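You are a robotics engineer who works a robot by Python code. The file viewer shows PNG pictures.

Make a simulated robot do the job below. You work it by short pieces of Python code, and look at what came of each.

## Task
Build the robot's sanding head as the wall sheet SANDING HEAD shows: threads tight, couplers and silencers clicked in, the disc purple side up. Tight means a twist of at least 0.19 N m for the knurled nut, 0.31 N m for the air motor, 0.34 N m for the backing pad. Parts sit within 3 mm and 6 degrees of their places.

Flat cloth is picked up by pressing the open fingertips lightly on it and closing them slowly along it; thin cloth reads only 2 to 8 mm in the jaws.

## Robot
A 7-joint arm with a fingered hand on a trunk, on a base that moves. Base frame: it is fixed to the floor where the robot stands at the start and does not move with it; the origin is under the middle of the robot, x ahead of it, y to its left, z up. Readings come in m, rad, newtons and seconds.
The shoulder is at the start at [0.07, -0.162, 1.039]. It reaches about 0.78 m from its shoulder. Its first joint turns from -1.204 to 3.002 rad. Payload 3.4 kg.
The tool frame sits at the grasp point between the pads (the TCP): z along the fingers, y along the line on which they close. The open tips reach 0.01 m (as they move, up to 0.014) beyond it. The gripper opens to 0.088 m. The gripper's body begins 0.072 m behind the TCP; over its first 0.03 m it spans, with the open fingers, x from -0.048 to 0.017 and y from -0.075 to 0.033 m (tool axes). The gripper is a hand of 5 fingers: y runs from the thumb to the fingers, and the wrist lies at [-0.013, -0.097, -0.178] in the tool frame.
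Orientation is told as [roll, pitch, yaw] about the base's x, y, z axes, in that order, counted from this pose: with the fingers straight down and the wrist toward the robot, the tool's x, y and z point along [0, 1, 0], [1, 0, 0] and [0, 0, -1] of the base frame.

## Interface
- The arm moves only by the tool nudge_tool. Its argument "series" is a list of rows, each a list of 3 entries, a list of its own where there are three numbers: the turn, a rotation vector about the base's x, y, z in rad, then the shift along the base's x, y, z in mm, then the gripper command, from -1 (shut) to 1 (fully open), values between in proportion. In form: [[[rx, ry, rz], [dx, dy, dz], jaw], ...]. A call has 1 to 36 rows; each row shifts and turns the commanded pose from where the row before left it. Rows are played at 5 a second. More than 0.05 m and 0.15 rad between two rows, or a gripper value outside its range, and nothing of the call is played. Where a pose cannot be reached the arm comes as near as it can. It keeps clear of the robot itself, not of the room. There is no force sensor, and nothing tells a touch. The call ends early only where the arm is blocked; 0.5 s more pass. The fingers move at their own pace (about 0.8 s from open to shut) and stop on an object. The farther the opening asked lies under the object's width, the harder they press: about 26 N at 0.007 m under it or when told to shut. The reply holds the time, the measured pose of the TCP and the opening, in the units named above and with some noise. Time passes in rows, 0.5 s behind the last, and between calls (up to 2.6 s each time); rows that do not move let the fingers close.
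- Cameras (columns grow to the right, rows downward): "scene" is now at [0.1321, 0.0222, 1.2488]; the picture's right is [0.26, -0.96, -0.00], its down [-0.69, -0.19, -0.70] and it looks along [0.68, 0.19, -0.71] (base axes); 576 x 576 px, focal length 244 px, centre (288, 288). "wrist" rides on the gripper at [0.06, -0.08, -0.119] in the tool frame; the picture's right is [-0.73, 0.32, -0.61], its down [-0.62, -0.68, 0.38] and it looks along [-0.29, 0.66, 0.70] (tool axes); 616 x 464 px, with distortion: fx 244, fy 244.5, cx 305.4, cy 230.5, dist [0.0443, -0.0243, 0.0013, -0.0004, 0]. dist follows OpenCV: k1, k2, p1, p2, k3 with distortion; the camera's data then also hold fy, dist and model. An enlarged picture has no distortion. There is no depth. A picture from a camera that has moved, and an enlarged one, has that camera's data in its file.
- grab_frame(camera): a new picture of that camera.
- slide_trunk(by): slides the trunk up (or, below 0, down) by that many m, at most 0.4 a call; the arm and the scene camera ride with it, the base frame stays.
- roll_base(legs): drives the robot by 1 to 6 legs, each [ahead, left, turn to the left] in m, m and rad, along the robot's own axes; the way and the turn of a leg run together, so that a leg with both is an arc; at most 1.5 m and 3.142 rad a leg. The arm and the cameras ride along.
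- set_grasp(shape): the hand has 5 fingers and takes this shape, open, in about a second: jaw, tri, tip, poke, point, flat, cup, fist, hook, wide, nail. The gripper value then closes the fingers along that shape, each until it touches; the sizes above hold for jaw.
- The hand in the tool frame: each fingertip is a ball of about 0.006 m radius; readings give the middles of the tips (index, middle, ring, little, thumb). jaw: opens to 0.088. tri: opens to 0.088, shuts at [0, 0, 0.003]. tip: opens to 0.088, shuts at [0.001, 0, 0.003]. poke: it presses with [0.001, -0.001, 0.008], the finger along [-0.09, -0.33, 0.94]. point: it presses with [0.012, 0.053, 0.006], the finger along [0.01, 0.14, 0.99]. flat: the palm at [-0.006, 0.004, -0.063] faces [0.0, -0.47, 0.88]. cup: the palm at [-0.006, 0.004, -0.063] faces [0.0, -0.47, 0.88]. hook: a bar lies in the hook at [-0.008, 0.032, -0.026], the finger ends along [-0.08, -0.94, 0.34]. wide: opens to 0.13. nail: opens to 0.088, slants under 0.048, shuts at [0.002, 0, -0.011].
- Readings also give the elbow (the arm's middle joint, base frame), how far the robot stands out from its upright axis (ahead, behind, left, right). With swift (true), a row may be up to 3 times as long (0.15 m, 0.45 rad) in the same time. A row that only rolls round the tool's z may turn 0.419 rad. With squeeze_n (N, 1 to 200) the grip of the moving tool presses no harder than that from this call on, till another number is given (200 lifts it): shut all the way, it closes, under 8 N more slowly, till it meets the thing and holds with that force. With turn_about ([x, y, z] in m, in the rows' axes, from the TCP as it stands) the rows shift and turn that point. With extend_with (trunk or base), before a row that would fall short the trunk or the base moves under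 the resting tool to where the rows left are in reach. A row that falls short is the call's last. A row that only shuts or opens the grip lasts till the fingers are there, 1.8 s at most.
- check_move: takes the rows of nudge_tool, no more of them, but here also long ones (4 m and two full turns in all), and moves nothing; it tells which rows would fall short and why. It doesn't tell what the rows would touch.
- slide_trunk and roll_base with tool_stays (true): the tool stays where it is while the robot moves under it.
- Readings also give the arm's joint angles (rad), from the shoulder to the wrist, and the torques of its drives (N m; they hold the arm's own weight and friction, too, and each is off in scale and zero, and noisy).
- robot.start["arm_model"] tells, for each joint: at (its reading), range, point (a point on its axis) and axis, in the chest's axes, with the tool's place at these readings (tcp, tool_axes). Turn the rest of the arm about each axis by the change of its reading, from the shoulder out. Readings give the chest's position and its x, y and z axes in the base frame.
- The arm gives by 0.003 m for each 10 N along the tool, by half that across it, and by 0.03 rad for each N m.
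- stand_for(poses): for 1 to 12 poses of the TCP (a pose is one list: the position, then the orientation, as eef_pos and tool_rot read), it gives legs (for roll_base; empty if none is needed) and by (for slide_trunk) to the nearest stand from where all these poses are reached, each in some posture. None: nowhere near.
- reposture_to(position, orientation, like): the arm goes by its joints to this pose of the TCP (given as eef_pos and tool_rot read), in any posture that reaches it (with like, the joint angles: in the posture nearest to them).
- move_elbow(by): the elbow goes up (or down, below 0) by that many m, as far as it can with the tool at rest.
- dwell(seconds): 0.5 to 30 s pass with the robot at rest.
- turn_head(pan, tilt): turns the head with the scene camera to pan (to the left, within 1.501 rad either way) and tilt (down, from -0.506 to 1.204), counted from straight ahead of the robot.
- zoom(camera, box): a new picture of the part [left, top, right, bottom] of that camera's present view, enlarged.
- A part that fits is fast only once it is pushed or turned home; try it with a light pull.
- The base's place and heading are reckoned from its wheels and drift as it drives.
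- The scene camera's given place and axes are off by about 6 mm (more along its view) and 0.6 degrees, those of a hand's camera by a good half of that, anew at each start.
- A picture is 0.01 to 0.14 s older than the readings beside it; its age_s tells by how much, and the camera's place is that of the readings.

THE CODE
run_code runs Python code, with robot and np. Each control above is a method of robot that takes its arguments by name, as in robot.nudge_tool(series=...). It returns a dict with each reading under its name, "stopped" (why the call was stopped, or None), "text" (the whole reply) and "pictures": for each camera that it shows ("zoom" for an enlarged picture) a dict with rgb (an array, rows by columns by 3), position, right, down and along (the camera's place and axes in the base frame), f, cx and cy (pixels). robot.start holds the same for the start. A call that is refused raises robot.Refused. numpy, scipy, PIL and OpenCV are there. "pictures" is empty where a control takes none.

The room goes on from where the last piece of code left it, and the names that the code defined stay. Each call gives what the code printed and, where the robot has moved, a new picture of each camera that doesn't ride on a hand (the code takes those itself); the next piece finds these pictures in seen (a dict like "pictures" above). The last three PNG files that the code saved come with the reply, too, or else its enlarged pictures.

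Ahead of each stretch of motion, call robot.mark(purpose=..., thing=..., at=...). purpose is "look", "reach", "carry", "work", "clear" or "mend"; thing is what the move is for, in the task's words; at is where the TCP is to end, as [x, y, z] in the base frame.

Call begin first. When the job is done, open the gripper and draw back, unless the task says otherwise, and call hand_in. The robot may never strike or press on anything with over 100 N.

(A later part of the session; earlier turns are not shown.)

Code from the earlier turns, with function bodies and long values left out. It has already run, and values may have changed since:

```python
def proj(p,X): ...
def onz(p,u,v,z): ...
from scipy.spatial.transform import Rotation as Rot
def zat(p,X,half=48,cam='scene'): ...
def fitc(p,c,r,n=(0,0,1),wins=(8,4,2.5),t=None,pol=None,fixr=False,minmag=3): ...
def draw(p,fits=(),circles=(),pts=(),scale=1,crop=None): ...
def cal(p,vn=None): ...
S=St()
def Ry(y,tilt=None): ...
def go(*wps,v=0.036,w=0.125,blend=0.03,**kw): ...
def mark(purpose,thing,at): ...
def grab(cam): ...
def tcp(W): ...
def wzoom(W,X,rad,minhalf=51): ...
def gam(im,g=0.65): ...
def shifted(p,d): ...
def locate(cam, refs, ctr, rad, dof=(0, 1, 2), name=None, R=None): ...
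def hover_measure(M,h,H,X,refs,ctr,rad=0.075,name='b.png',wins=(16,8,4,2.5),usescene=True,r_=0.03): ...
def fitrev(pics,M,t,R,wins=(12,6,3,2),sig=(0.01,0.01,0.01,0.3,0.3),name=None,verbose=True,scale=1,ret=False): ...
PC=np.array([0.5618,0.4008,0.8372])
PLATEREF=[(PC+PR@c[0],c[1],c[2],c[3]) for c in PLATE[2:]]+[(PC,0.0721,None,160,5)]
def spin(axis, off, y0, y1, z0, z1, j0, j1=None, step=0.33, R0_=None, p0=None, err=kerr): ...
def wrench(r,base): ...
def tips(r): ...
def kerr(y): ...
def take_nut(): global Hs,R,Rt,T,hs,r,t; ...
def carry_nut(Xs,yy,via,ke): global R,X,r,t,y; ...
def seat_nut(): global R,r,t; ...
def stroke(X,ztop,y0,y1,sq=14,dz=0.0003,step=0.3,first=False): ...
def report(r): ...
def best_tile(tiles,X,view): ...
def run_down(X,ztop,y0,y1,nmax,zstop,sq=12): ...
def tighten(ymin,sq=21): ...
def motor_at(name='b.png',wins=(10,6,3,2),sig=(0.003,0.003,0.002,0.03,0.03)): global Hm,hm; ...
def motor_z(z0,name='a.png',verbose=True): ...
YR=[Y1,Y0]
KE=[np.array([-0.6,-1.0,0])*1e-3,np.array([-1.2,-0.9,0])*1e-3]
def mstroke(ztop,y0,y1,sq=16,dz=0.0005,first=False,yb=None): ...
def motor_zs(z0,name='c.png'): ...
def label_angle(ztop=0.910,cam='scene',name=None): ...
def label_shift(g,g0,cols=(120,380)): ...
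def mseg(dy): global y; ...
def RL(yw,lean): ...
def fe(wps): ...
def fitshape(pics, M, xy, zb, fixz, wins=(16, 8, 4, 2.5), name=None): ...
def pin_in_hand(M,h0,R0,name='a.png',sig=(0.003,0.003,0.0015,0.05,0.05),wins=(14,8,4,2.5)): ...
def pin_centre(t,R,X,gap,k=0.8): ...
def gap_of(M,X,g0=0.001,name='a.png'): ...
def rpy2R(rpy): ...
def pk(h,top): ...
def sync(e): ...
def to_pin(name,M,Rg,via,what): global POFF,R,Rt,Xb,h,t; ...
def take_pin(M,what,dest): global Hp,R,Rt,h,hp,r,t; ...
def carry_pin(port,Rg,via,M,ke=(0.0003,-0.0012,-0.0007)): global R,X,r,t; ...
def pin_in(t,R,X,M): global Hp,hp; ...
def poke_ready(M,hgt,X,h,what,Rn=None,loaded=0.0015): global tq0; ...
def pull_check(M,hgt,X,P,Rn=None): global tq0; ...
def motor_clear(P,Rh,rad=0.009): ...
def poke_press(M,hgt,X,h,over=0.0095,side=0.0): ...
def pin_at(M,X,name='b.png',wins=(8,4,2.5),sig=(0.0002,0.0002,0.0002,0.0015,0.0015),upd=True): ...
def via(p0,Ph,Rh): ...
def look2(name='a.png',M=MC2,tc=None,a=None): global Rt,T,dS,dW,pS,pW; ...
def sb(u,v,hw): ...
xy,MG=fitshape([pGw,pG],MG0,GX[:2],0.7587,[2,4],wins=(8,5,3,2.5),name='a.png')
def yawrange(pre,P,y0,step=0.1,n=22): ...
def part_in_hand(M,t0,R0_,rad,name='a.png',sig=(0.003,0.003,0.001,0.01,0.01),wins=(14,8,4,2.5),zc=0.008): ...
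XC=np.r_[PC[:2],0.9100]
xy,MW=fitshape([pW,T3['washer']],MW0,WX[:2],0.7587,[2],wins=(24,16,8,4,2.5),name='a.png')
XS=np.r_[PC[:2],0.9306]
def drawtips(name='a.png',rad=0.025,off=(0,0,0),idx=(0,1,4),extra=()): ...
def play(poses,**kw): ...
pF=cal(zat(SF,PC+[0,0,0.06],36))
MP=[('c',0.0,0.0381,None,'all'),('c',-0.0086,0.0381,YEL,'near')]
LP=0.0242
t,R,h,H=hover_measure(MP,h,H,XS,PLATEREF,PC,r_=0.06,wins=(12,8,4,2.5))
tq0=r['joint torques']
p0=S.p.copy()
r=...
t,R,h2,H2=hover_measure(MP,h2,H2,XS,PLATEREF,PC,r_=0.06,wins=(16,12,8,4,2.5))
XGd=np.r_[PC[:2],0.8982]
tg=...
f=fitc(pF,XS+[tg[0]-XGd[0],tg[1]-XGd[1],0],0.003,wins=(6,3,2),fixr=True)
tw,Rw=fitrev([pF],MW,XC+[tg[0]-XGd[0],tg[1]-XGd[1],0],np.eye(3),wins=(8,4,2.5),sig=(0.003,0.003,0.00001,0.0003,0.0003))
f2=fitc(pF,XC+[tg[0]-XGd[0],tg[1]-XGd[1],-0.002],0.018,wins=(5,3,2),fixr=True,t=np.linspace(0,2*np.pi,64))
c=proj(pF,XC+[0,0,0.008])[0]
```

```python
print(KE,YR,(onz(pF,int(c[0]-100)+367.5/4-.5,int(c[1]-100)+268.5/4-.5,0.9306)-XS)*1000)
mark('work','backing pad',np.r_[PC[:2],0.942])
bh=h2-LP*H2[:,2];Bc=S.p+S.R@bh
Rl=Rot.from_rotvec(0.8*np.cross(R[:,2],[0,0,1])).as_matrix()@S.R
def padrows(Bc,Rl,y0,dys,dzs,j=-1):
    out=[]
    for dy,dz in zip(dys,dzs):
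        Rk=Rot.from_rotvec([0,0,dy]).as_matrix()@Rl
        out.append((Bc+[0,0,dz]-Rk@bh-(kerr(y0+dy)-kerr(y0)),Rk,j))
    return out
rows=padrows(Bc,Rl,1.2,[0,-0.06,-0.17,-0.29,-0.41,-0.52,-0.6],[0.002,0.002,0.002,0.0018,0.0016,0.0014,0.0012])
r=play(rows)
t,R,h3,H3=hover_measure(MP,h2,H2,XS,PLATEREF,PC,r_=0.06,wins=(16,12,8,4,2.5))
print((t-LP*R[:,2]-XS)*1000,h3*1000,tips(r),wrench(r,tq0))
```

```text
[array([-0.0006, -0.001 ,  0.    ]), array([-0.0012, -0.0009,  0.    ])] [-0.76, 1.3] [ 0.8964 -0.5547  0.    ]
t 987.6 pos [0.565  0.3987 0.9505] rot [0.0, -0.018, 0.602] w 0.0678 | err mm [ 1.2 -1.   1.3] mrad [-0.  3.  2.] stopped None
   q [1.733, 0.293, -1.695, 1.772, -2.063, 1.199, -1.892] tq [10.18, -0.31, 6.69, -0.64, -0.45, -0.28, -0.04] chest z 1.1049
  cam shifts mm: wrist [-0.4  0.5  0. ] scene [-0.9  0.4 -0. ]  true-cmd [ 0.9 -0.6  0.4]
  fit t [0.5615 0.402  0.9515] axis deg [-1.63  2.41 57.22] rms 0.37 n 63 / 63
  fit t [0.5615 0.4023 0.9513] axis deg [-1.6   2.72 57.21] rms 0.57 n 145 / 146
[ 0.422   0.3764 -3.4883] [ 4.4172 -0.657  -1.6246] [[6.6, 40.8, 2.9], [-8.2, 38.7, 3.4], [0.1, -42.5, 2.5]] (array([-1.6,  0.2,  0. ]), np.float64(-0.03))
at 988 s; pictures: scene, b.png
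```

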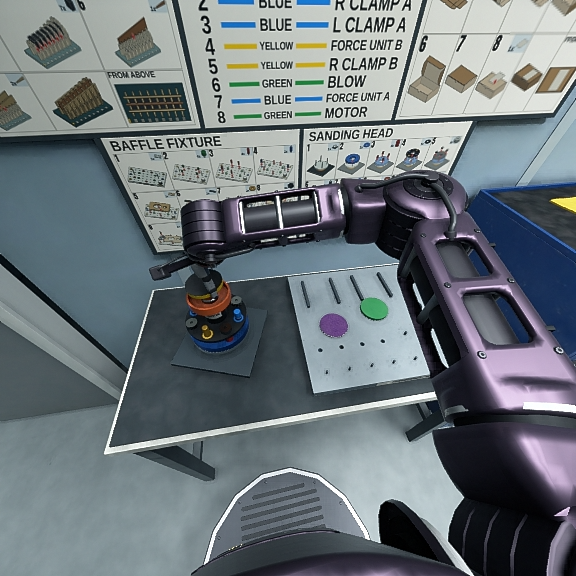

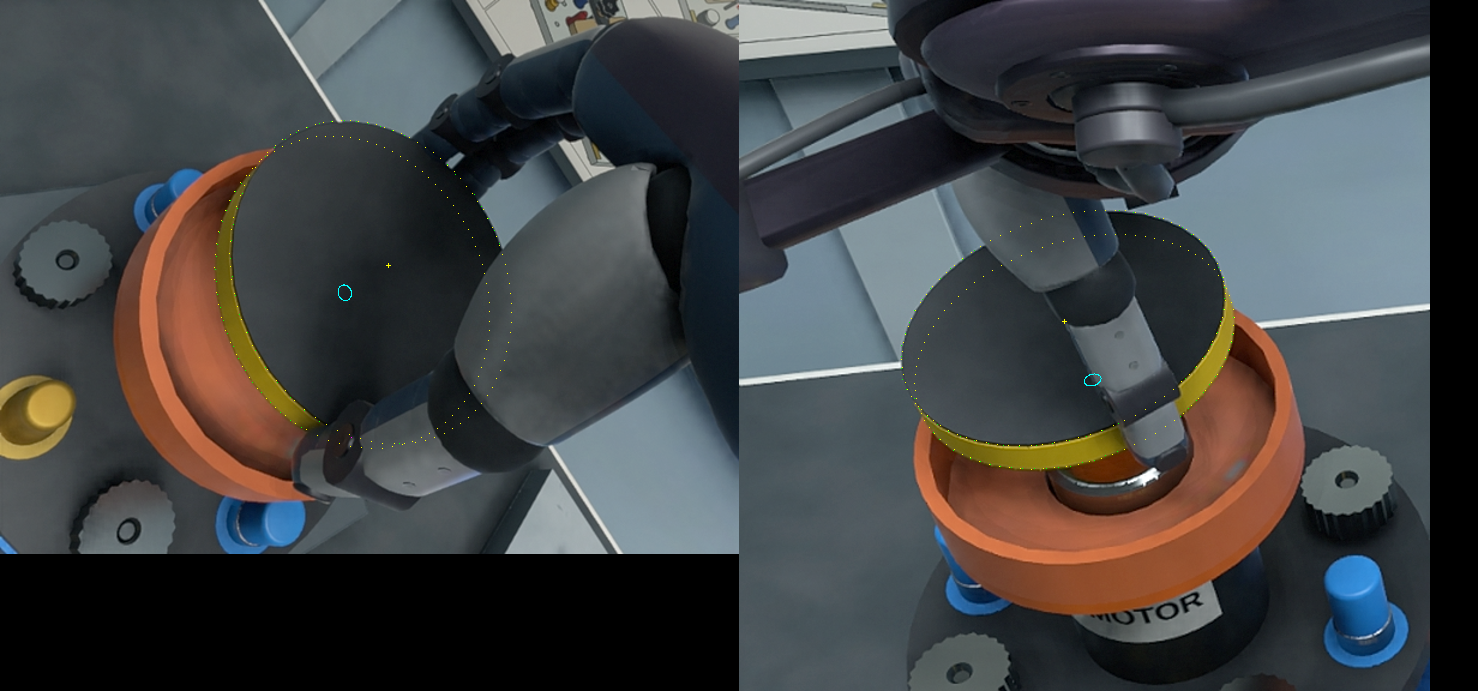

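```python
bh=h3-LP*H3[:,2];Bc=S.p+S.R@bh+[-0.0003,-0.0004,0]
Rl=Rot.from_rotvec(0.75*np.cross(R[:,2],[0,0,1])).as_matrix()@S.R
rows=padrows(Bc,Rl,0.6,[-0.04,-0.14,-0.26,-0.38,-0.5,-0.6],[-0.0004,-0.0012,-0.002,-0.0028,-0.0035,-0.004])
r=play(rows)
t,R,h4,H4=hover_measure(MP,h3,H3,XS,PLATEREF,PC,r_=0.06,wins=(16,12,8,4,2.5))
print((t-LP*R[:,2]-XS)*1000,h4*1000,tips(r))
```

```text
t 989.3 pos [0.5626 0.3978 0.9449] rot [0.042, -0.029, -0.001] w 0.0705 | err mm [ 1.   0.4 -0.2] mrad [ 2. -6. -0.] stopped None
   q [1.99, 0.07, -2.002, 1.712, -1.883, 1.292, -1.175] tq [9.21, 2.68, 5.58, -2.57, -0.53, 0.07, 0.05] chest z 1.1013
  cam shifts mm: wrist [ 0.6 -0.4  0.6] scene [-1.2  0.3 -0. ]  true-cmd [ 1.8 -0.4  0. ]
  fit t [0.5623 0.4004 0.947 ] axis deg [-0.56 -0.1  57.29] rms 0.29 n 60 / 61
  fit t [0.5616 0.4005 0.9478] axis deg [-0.19 -0.45 57.29] rms 0.44 n 132 / 134
[-0.0722 -0.0919 -6.976 ] [ 3.5844 -1.6586 -2.5963] [[8.2, 39.6, 3.3], [-7.1, 39.1, 4.3], [-1.8, -42.2, 3.2]]
at 989 s; pictures: scene, b.png
```

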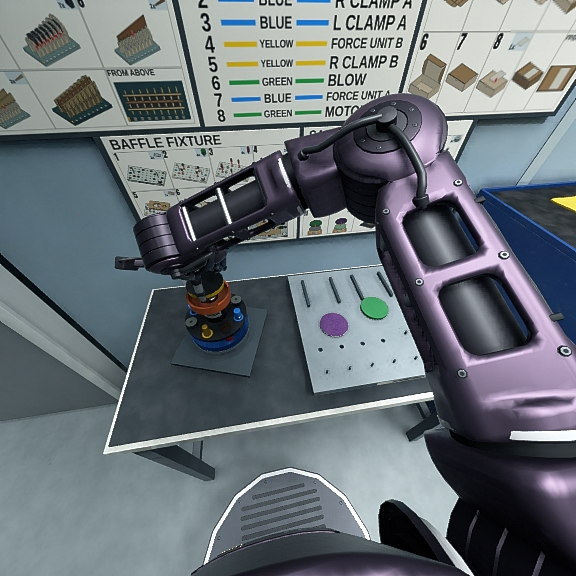

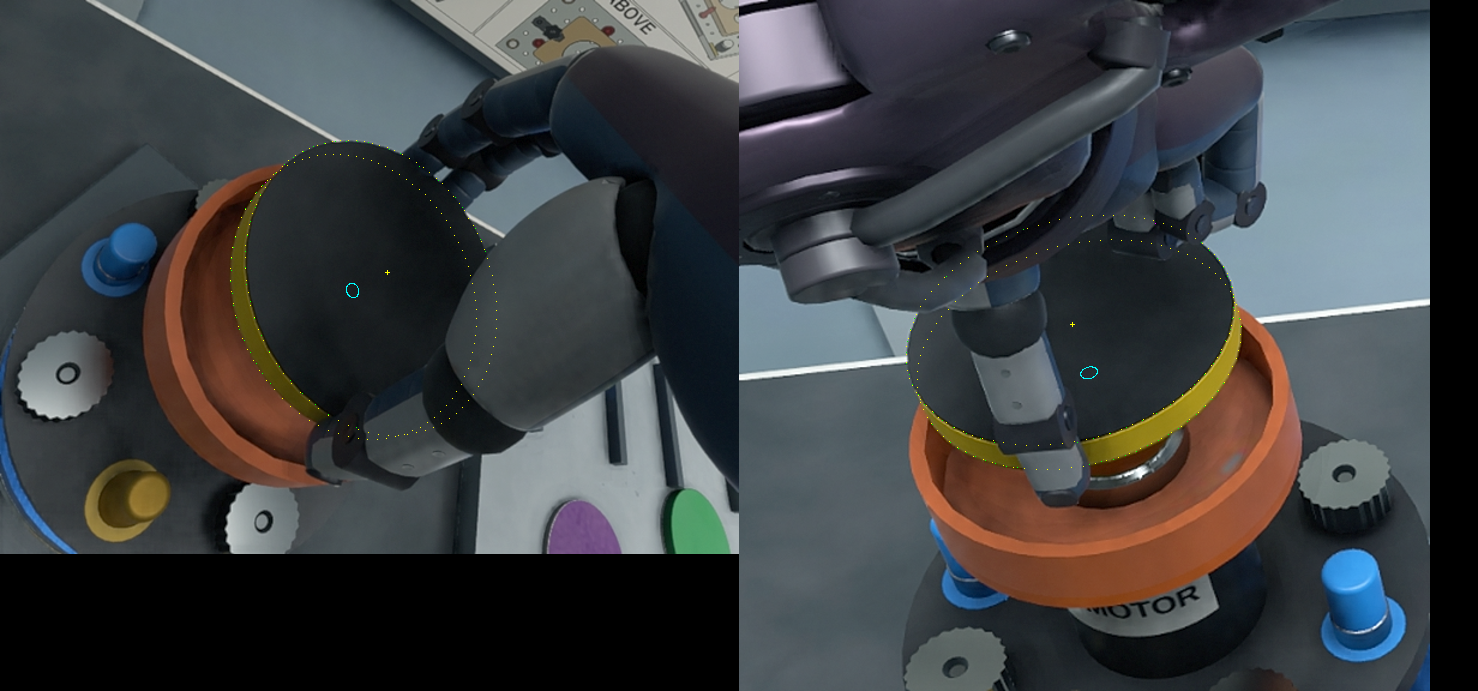

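```python
def pad_z(z0,name='a.png',M=None,free=False):
    M=MP if M is None else M
    W,dW=locate('wrist',PLATEREF,PC,0.075);SF,dS=locate('scene',PLATEREF,PC,0.075,dof=(0,1));T,Rt=tcp(W);T=T+dW;c=np.r_[PAX,z0]
    pW=shifted(wzoom(W,c-[0,0,0.01]-dW,0.058),dW);pS=shifted(cal(zat(SF,c-[0,0,0.01],36)),dS)
    t,R=fitrev([pW,pS],M,c,np.eye(3),wins=(10,6,4,2.5),sig=(0.002,0.002,0.003,0.05,0.05) if free else (0.00001,0.00001,0.003,0.0001,0.0001),name=name,scale=1.2,verbose=free)
    t1,_=fitrev([pS],M,t,np.eye(3),wins=(4,2.5),sig=(0.000001,0.000001,0.003,0.00001,0.00001),verbose=False)
    return t,T,Rt,t1[2]
PAX=PC[:2]+[-0.0001,-0.0002]
bh=h4-LP*H4[:,2];Bc=S.p+S.R@bh
rows=padrows(Bc,S.R,0.0,[-0.06,-0.19,-0.32,-0.45,-0.58,-0.68],[0,-0.0001,-0.0002,-0.0003,-0.0004,-0.0005])
r=play(rows,squeeze_n=9)
t,T,Rt,zs=pad_z(0.9476,'a.png',free=True);print((t-np.r_[PAX,0.9442])*1000,zs,Rt.T@(t-T)*1000,tips(r),(T-S.p)*1000)
```

```text
t 991.7 pos [0.5598 0.3955 0.9446] rot [0.04, -0.024, -0.682] w 0.0672 | err mm [ 1.  -1.6 -0. ] mrad [-1. -1. -1.] stopped None
   q [2.119, -0.246, -2.241, 1.386, -1.354, 1.407, -0.798] tq [9.4, 5.95, 2.09, -3.6, -0.73, 0.48, 0.2] chest z 1.1018
  fit t [0.5617 0.4006 0.9474] axis deg [-0.39 -0.03 57.29] rms 0.45 n 131 / 132
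[-0.0156  0.0155  3.2284] 0.9473033288468088 [ 4.0881 -1.4366 -2.3908] [[7.3, 38.8, 3.4], [-7.8, 38.3, 3.2], [0.1, -42.0, 2.1]] [ 1.5434 -0.5436  0.3048]
at 992 s; pictures: scene, a.png
```

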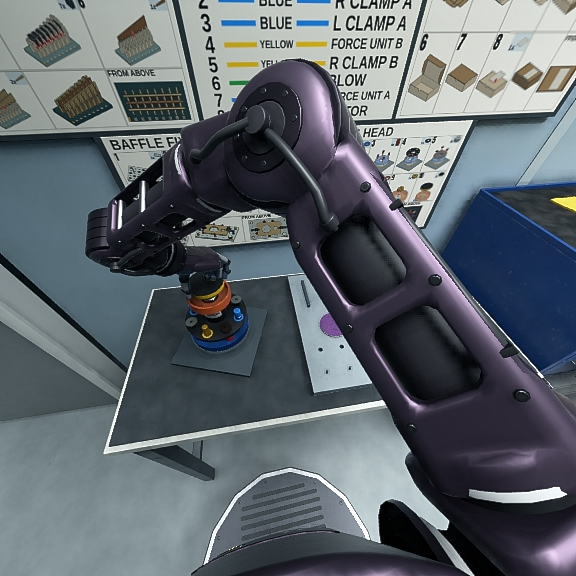

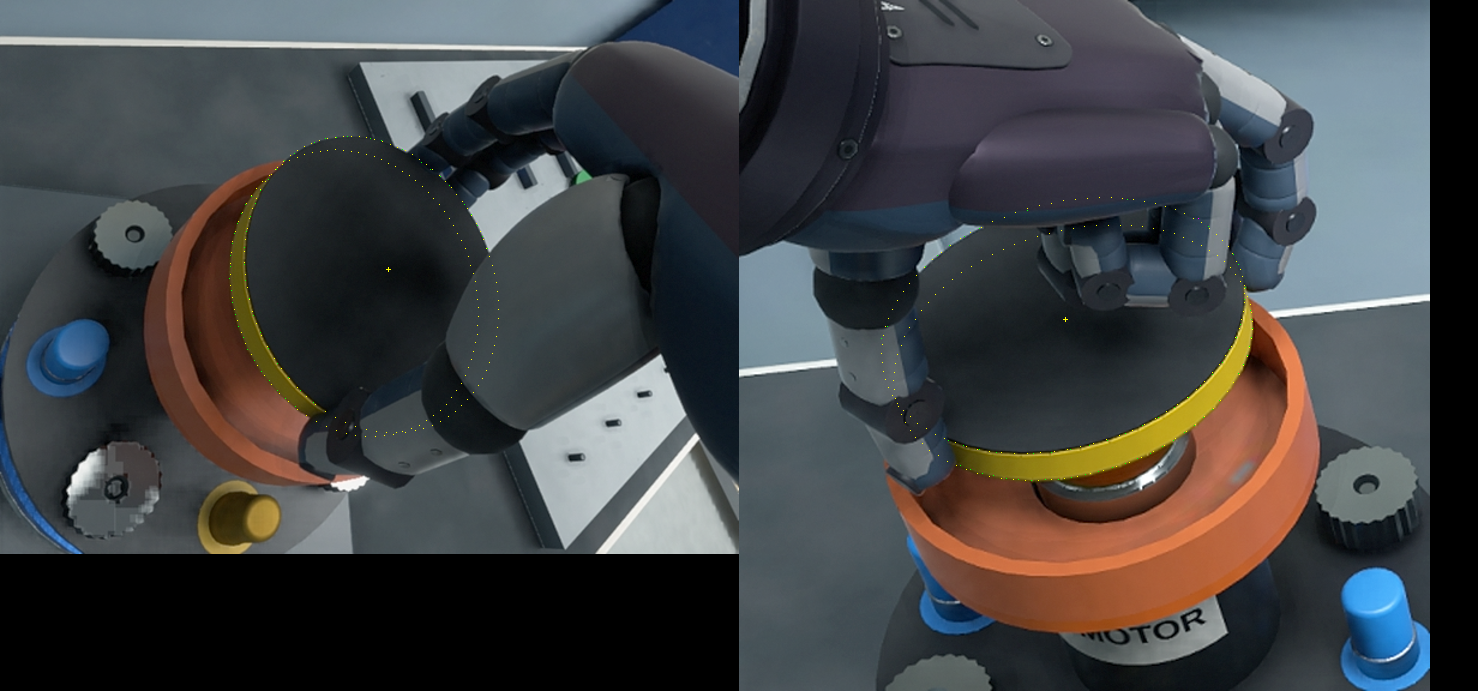

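```python
KE=[np.array([0.0015,-0.0006,0]),np.array([0.0006,-0.0011,0])];YR=[-0.68,1.28]
PO=np.array([0.0,-0.001]);PD=0.0032;PY0,PY1=1.28,-0.68
def ppose(y,z): return np.r_[PAX,z]-Ry(y)@np.r_[PO,0]-kerr(y),Ry(y)
def pback(ztop,y_from,y_to=None):
    z=ztop-PD;y_to=PY0 if y_to is None else y_to
    return play([(S.p,S.R,1)]+spin(PAX,PO,y_from,y_to,z,z,1,step=0.36,err=kerr),quiet=True)
def pstroke(ztop,y0=None,y1=None,sq=12,dz=0.0004):
    z=ztop-PD;y0=PY0 if y0 is None else y0;y1=PY1 if y1 is None else y1
    r=play([(S.p,S.R,-1)]+spin(PAX,PO,y0,y1,z,z-dz,-1,step=0.28,err=kerr),squeeze_n=sq,quiet=True)
    t,T,Rt,zs=pad_z(ztop-dz,'b.png');print('end  top',round(t[2],5),round(zs,5),'h',np.round(Rt.T@(t-T)*1000,1),tips(r),r['tool_rot'][2],r['joint torques'][4:],'err',np.round((T-S.p)*1000,1));return t[2],r
def pstart(ztop):
    t,T,Rt,zs=pad_z(ztop,'a.png');print('open top',round(t[2],5),round(zs,5),'h',np.round(Rt.T@(t-T)*1000,1),'err',np.round((T-S.p)*1000,1));return t[2]
z=0.9474-PD
rows=[(S.p,S.R,1),ppose(-0.6,z)+(1,)]+spin(PAX,PO,-0.6,PY0,z,z,1,step=0.36,err=kerr)
r=play(rows,quiet=True);zt=pstart(0.9474)
zt,r=pstroke(zt)
```

```text
open top 0.94749 0.94738 h [-0.1 -0.7 -4.6] err [ 0.4 -1.4 -1.3]
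end  top 0.94734 0.94728 h [-0.9 -0.3 -3.6] [[6.7, 42.2, 3.7], [-5.8, 41.3, 3.0], [0.0, -43.5, 2.8]] -0.687 [-0.6, 0.89, 0.05] err [ 1.5  0.4 -0.2]
at 998 s; pictures: scene, a.png, b.png
```

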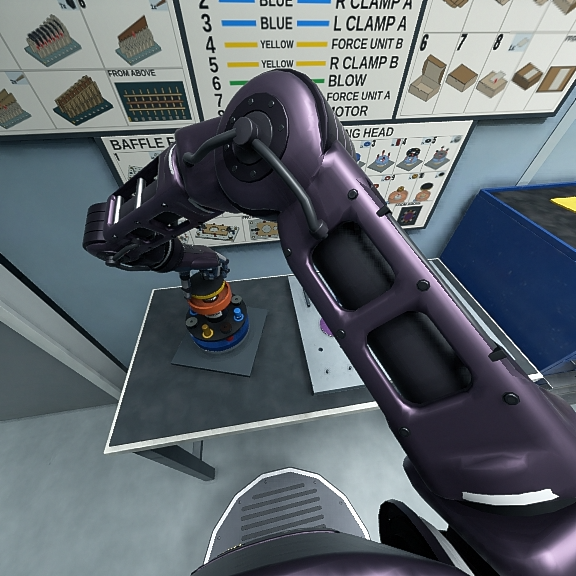

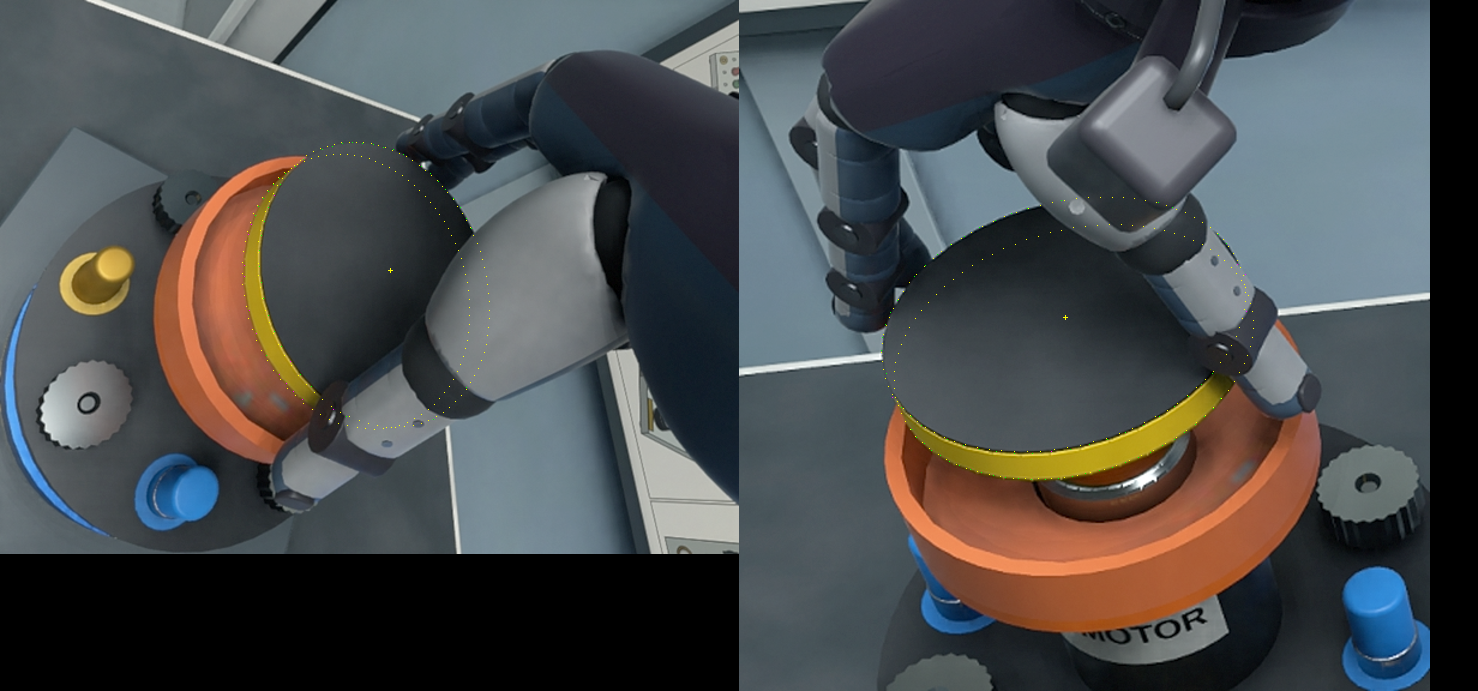

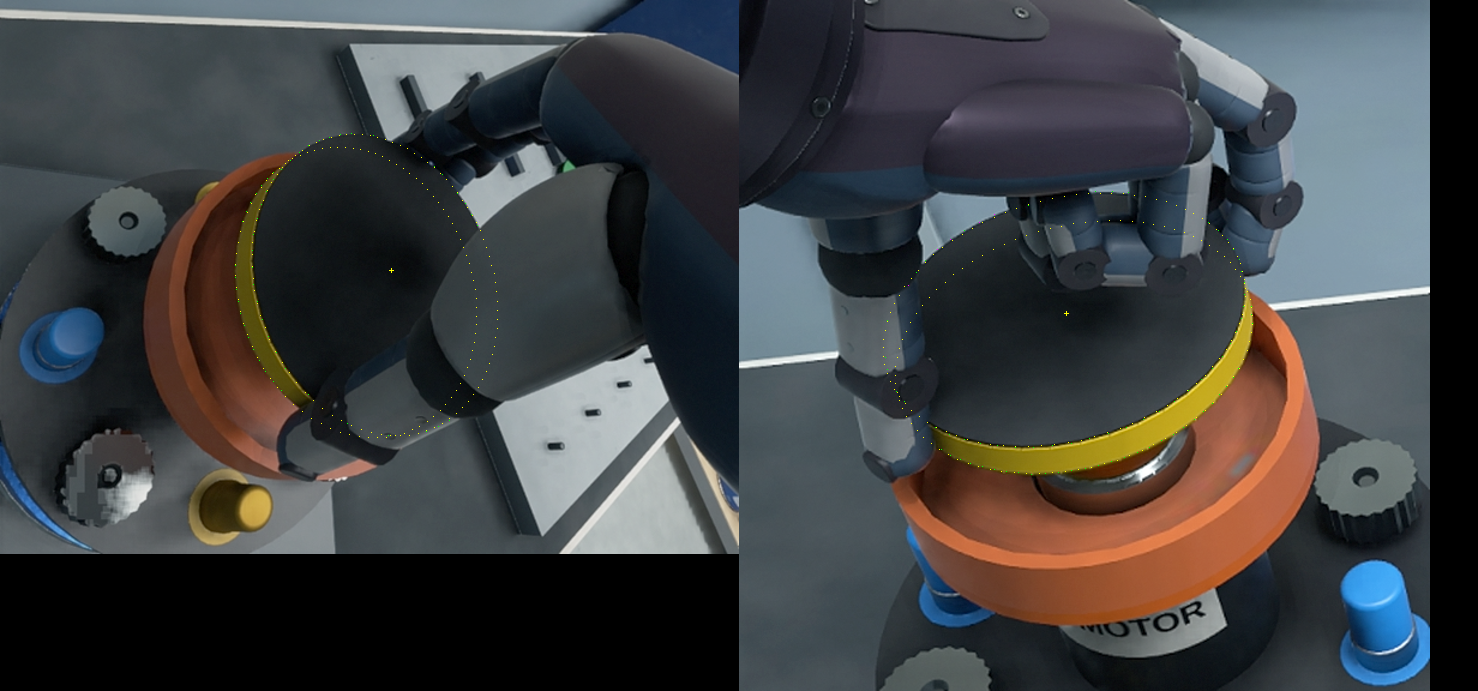

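```python
GREF=None
def pad_rel(z0,M=None):
    global GREF
    M=MP if M is None else M
    SF=grab('scene');p=cal(zat(SF,np.r_[PAX,z0-0.012],36))
    tg,_=fitrev([p],[('c',0.020,0.04596,None,'near'),('c',0.020,0.04225,None,'near'),('c',0.0,0.04596,None,'near')],np.r_[PC[:2]+[-0.0006,-0.0004],0.8982],np.eye(3),wins=(6,4,2.5),sig=(0.003,0.003,0.000001,0.00001,0.00001),verbose=False)
    if GREF is None:GREF=tg+[-0.0007,0.0001,0]
    p=shifted(p,GREF-tg)
    t1,_=fitrev([p],[('c',0.0,0.0381,None,'near'),M[1]],np.r_[PAX,z0],np.eye(3),wins=(6,4,2.5),sig=(0.000001,0.000001,0.003,0.00001,0.00001),verbose=False)
    return t1[2]
for k in range(2):
    pback(zt,PY1);zt=pstart(zt);print('  rel',round(pad_rel(zt),5))
    zt,r=pstroke(zt);print('  rel',round(pad_rel(zt),5))
```

```text
open top 0.94716 0.94697 h [ 0.1 -0.3 -4.8] err [ 0.5 -1.8 -1.8]
  rel 0.94681
end  top 0.94662 0.9466 h [-0.8 -1.6 -3.5] [[7.5, 39.3, 3.2], [-7.1, 39.2, 2.5], [0.0, -43.8, 3.1]] -0.687 [-0.24, 0.26, -0.08] err [ 2.4 -0.4 -0.5]
  rel 0.94653
open top 0.94677 0.94659 h [-0.  -1.  -5.1] err [ 0.6 -1.1 -1.8]
  rel 0.94643
end  top 0.94618 0.94618 h [-0.8 -1.3 -4.1] [[7.5, 40.4, 4.0], [-7.1, 39.5, 2.8], [0.9, -42.8, 3.2]] -0.682 [-0.18, 0.17, -0.03] err [ 2.2 -0.1 -1.1]
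  rel 0.94611
at 1011 s; pictures: scene, a.png, b.png
```

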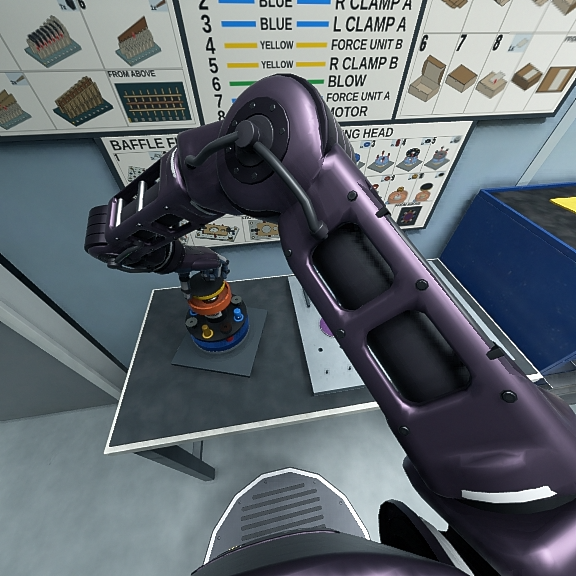

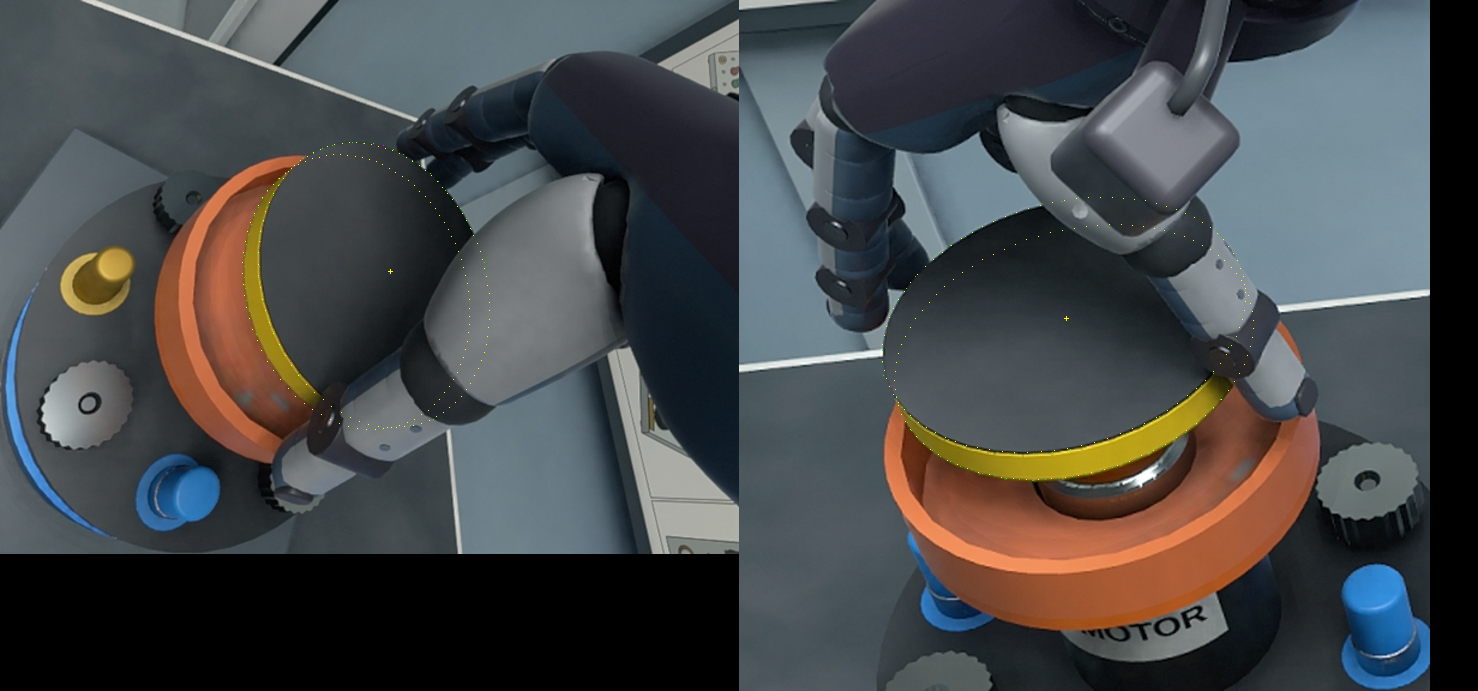

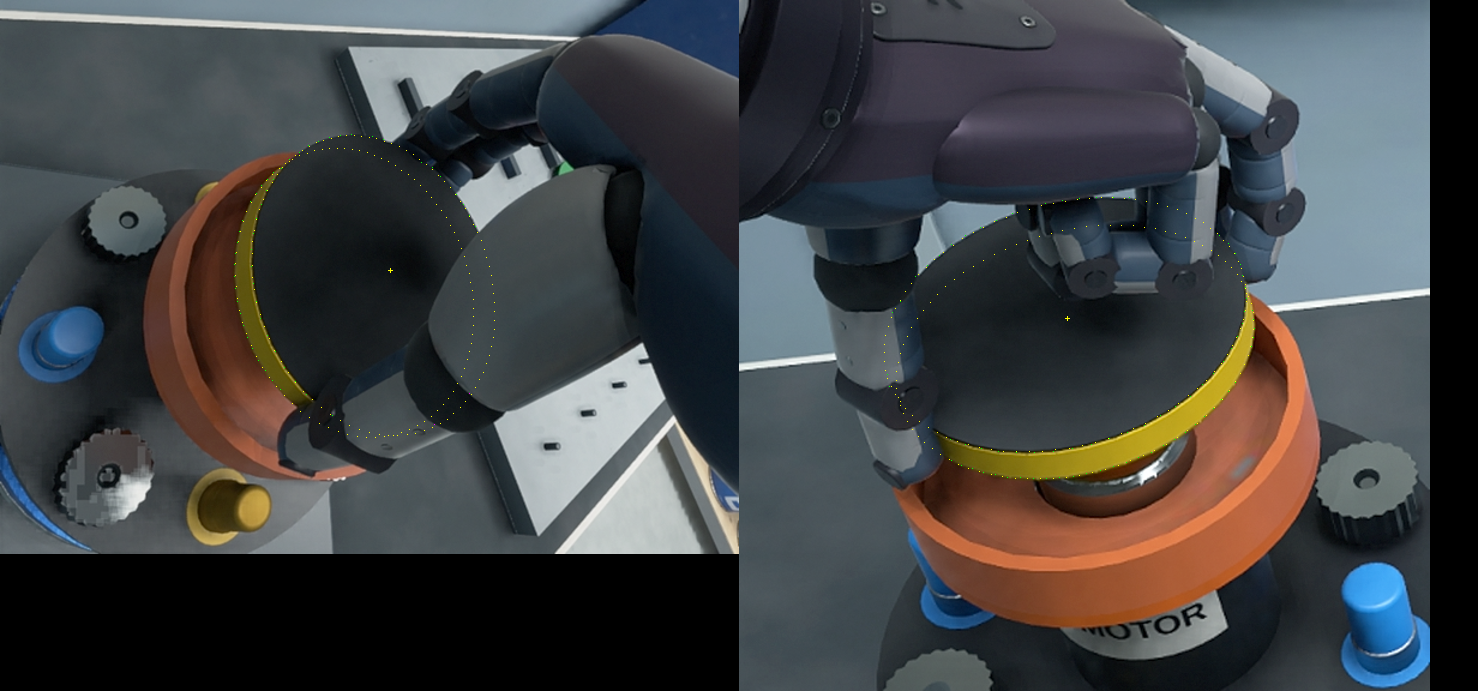

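```python
PD=0.0022;LOGP=[]
for k in range(3):
    pback(zt,PY1);zt=pstart(zt);print('  rel',round(pad_rel(zt),5))
    zt,r=pstroke(zt);print('  rel',round(pad_rel(zt),5));LOGP.append(r)
    if tips(r)[2][0]<-3:break
```

```text
open top 0.94637 0.94622 h [ 0.8 -1.3 -4.5] err [ 1.5 -1.  -2.1]
  rel 0.94603
end  top 0.946 0.94593 h [-0.2 -1.4 -3.5] [[7.2, 39.6, 3.1], [-8.4, 40.0, 3.0], [0.6, -42.3, 3.4]] -0.68 [-1.06, 0.06, 0.31] err [ 2.  -0.7 -1.3]
  rel 0.94574
open top 0.94592 0.94581 h [ 1.1 -1.6 -3.8] err [ 1.8 -0.9 -1.7]
  rel 0.94567
end  top 0.94551 0.94552 h [ 0.1 -0.4 -4.4] [[7.2, 42.8, 3.8], [-7.6, 39.6, 1.8], [-1.8, -42.0, 2.8]] -0.678 [-1.24, 0.3, 0.2] err [ 1.  -0.3 -2.2]
  rel 0.94538
open top 0.94564 0.94549 h [ 1.4 -0.9 -3.9] err [ 1.9 -1.5 -1.6]
  rel 0.94535
end  top 0.9452 0.94508 h [-1.2 -1.3 -4. ] [[7.8, 41.9, 5.2], [-8.1, 39.1, 3.4], [-1.6, -44.3, 2.5]] -0.679 [-0.5, 0.24, 0.04] err [ 2.5  0.1 -1.9]
  rel 0.94503
at 1028 s; pictures: scene, a.png, b.png
```

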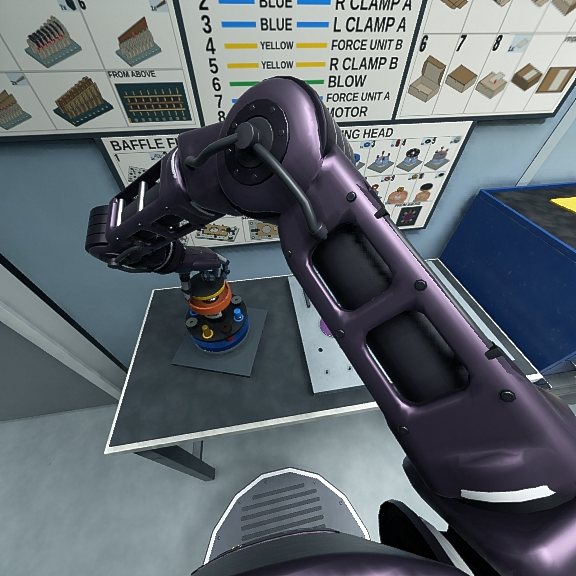

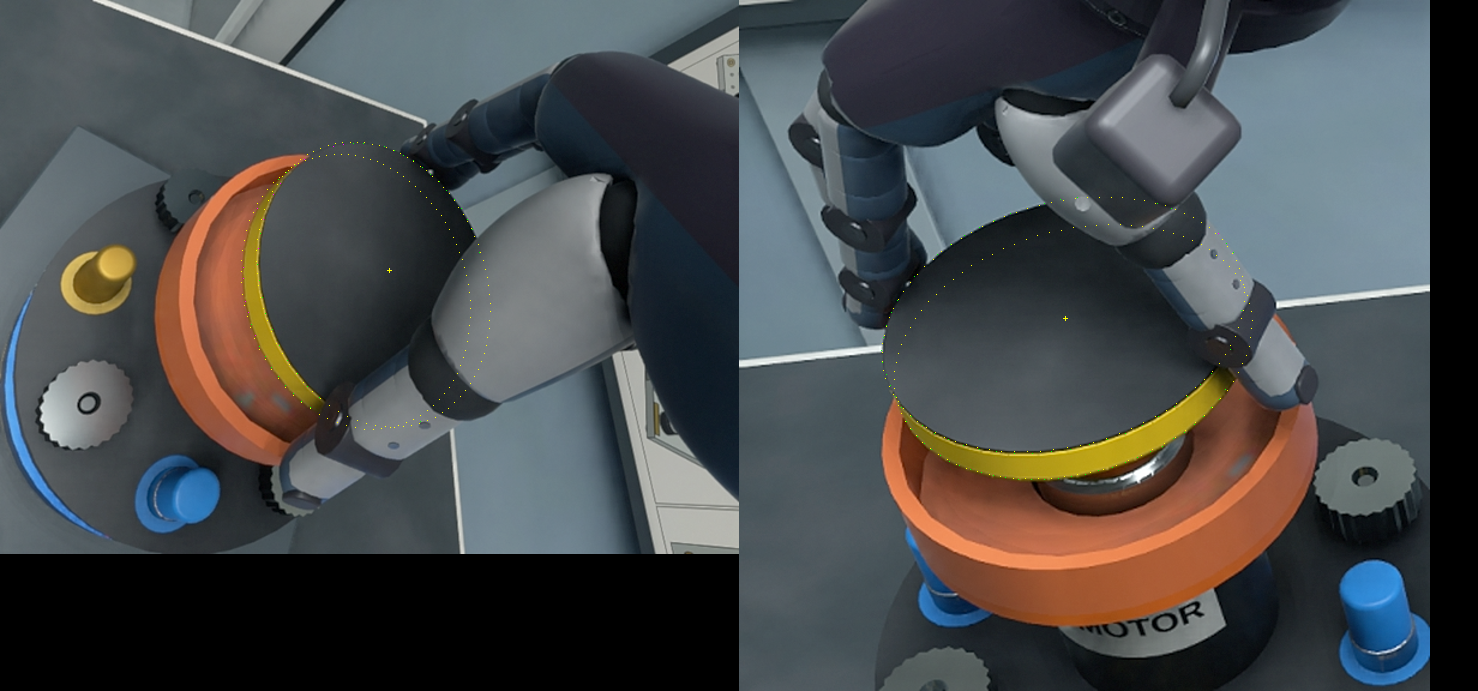

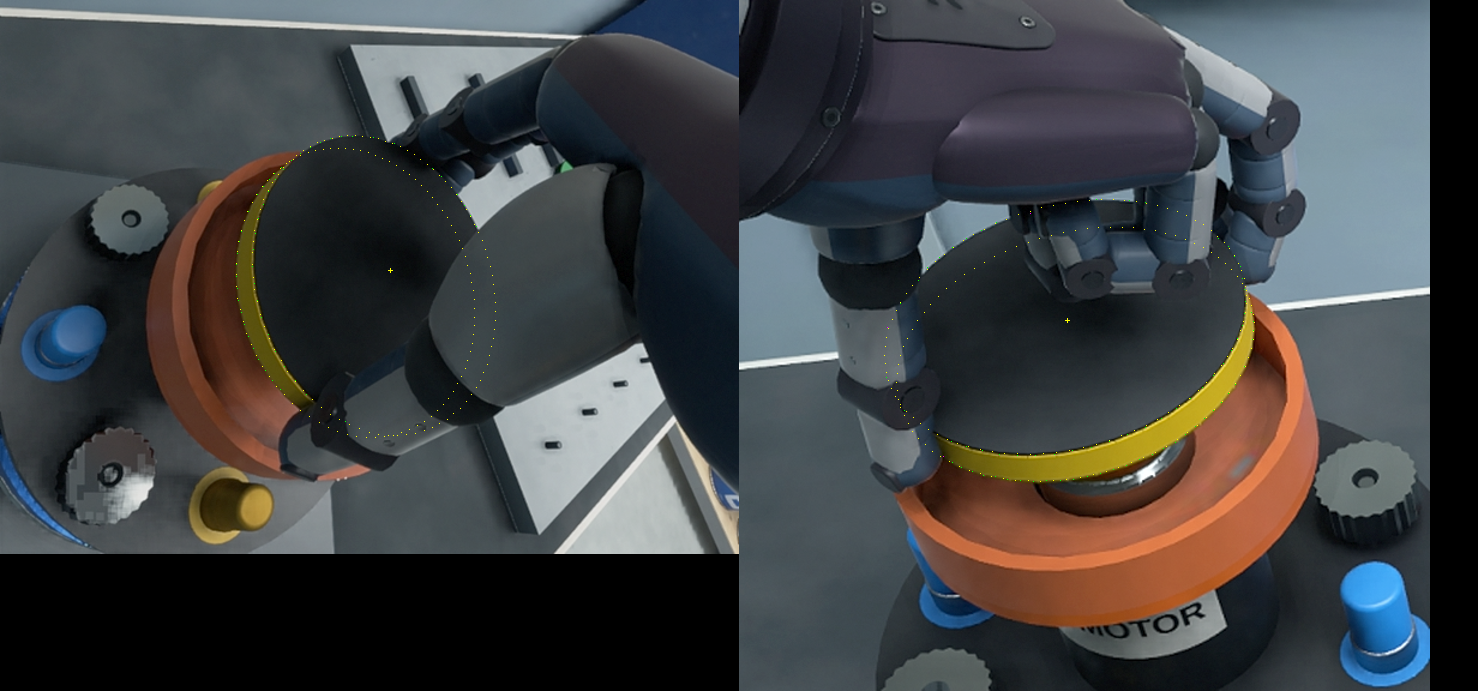

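```python
PD=0.0009
pback(zt,PY1);zt=pstart(zt);print('  rel',round(pad_rel(zt),5))
zt,r=pstroke(zt);print('  rel',round(pad_rel(zt),5));LOGP.append(r)
```

```text
open top 0.94548 0.94527 h [ 1.5 -1.6 -3.5] err [ 2.2 -0.9 -2.3]
  rel 0.94512
end  top 0.9449 0.94488 h [-0.5 -0.9 -2.7] [[7.0, 39.8, 3.6], [-8.1, 39.7, 3.6], [-0.6, -42.5, 2.3]] -0.674 [-1.34, -0.12, 0.35] err [ 1.7 -0.1 -2. ]
  rel 0.94477
at 1034 s; pictures: scene, a.png, b.png
```

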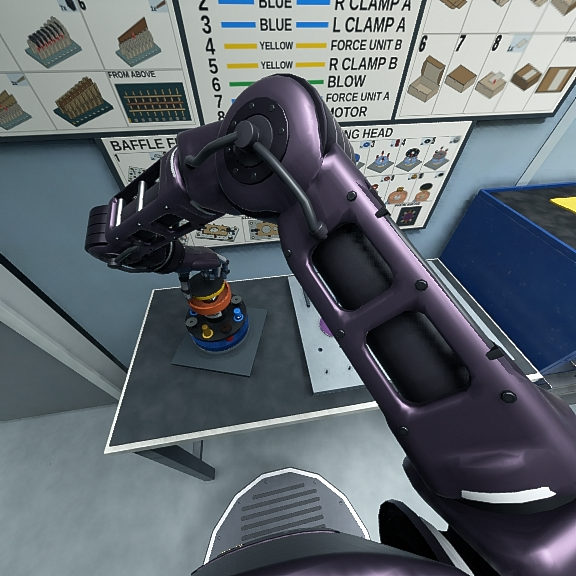

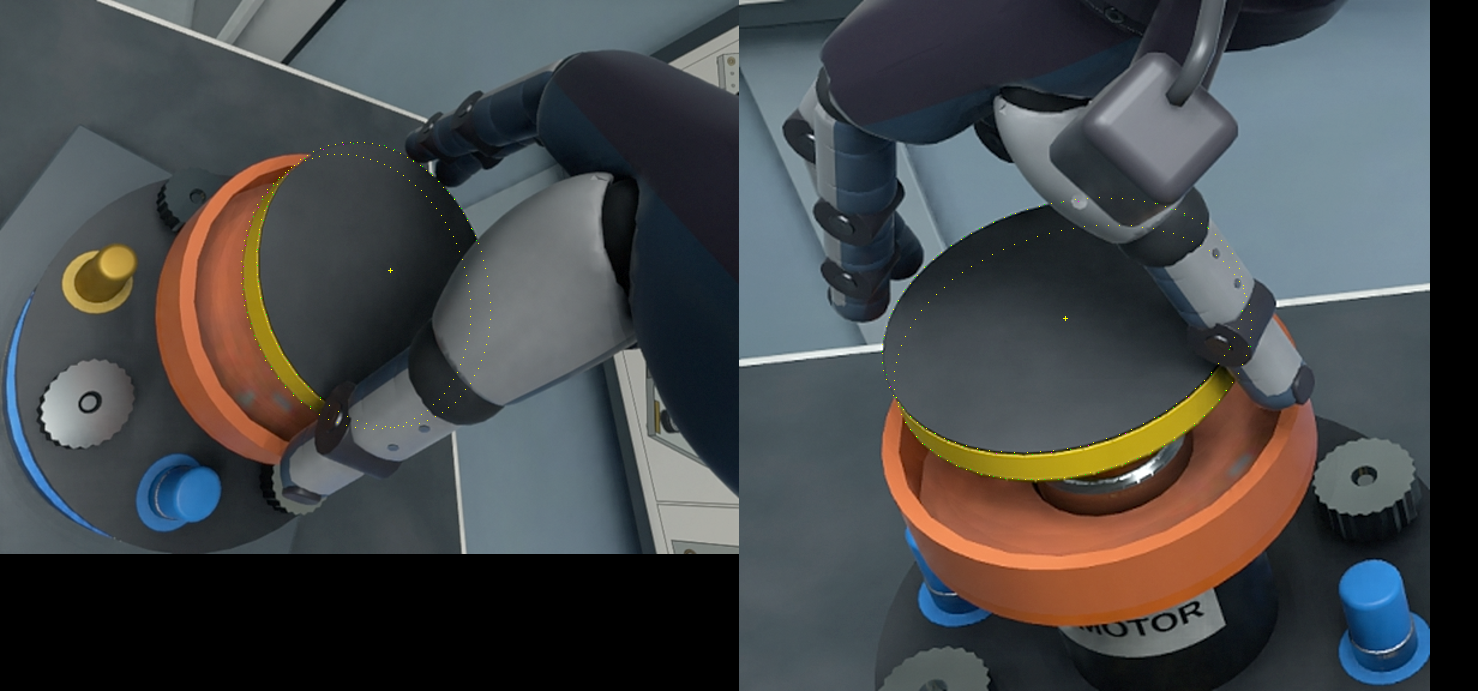

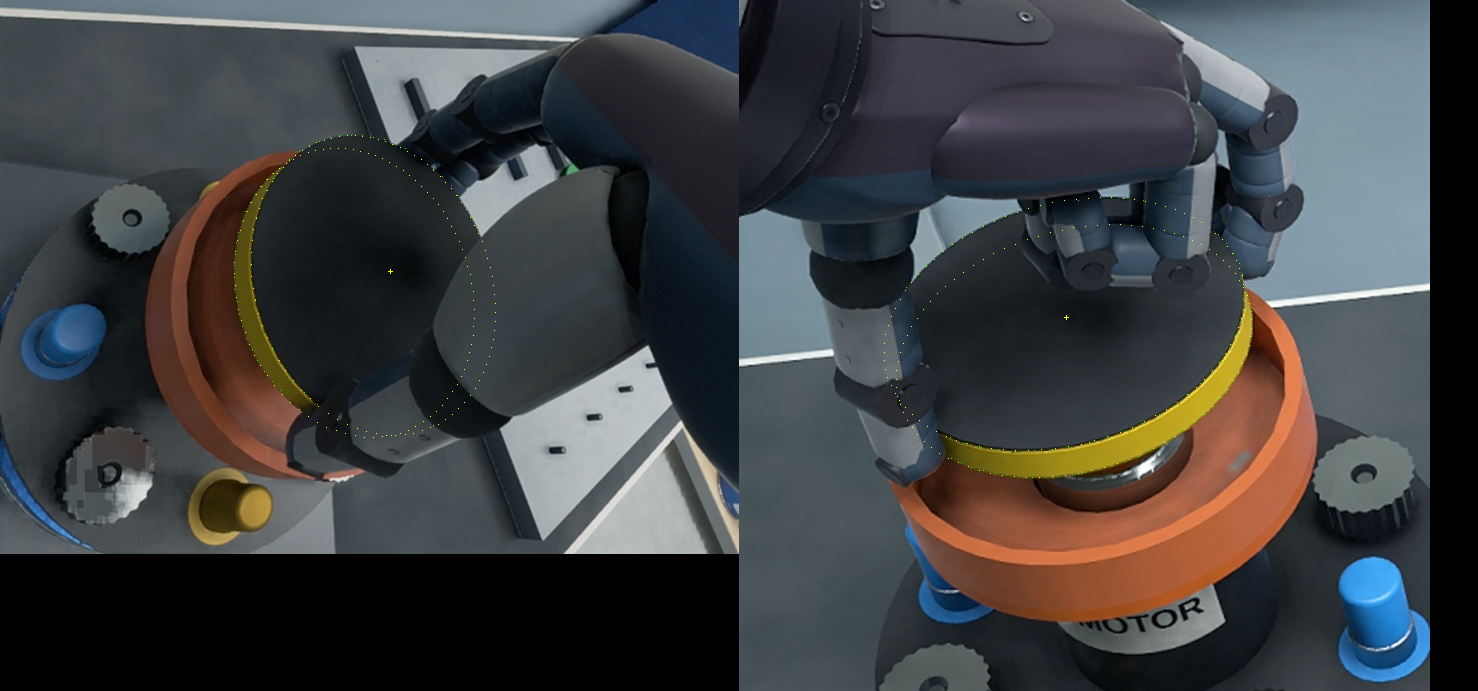

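```python
KE=[np.array([0.0018,-0.0002,0]),np.array([0.0016,-0.0011,0])]
rb=pback(zt,PY1);base=rb['joint torques'];zt=pstart(zt);print('  rel',round(pad_rel(zt),5),base)
zc=zt-PD
r=play([(S.p,S.R,-1)]+spin(PAX,PO,PY0,0.3,zc,zc-0.0002,-1,step=0.28,err=kerr),squeeze_n=14,quiet=True)
print(tips(r),r['tool_rot'],r['joint torques'],round(pad_rel(zt),5))
```

```text
open top 0.94482 0.94476 h [ 0.9 -2.2 -3.3] err [ 2.8 -0.2 -2.5]
  rel 0.94463 [9.48, -0.29, 6.53, -1.65, -0.12, -0.42, 0.0]
[[6.6, 41.7, 4.6], [-8.0, 39.2, 3.1], [-1.1, -41.6, 2.9]] [0.002, -0.008, 0.301] [9.91, 1.4, 5.7, -3.63, -0.87, 0.07, 0.13] 0.94462
at 1043 s; pictures: scene, a.png
```

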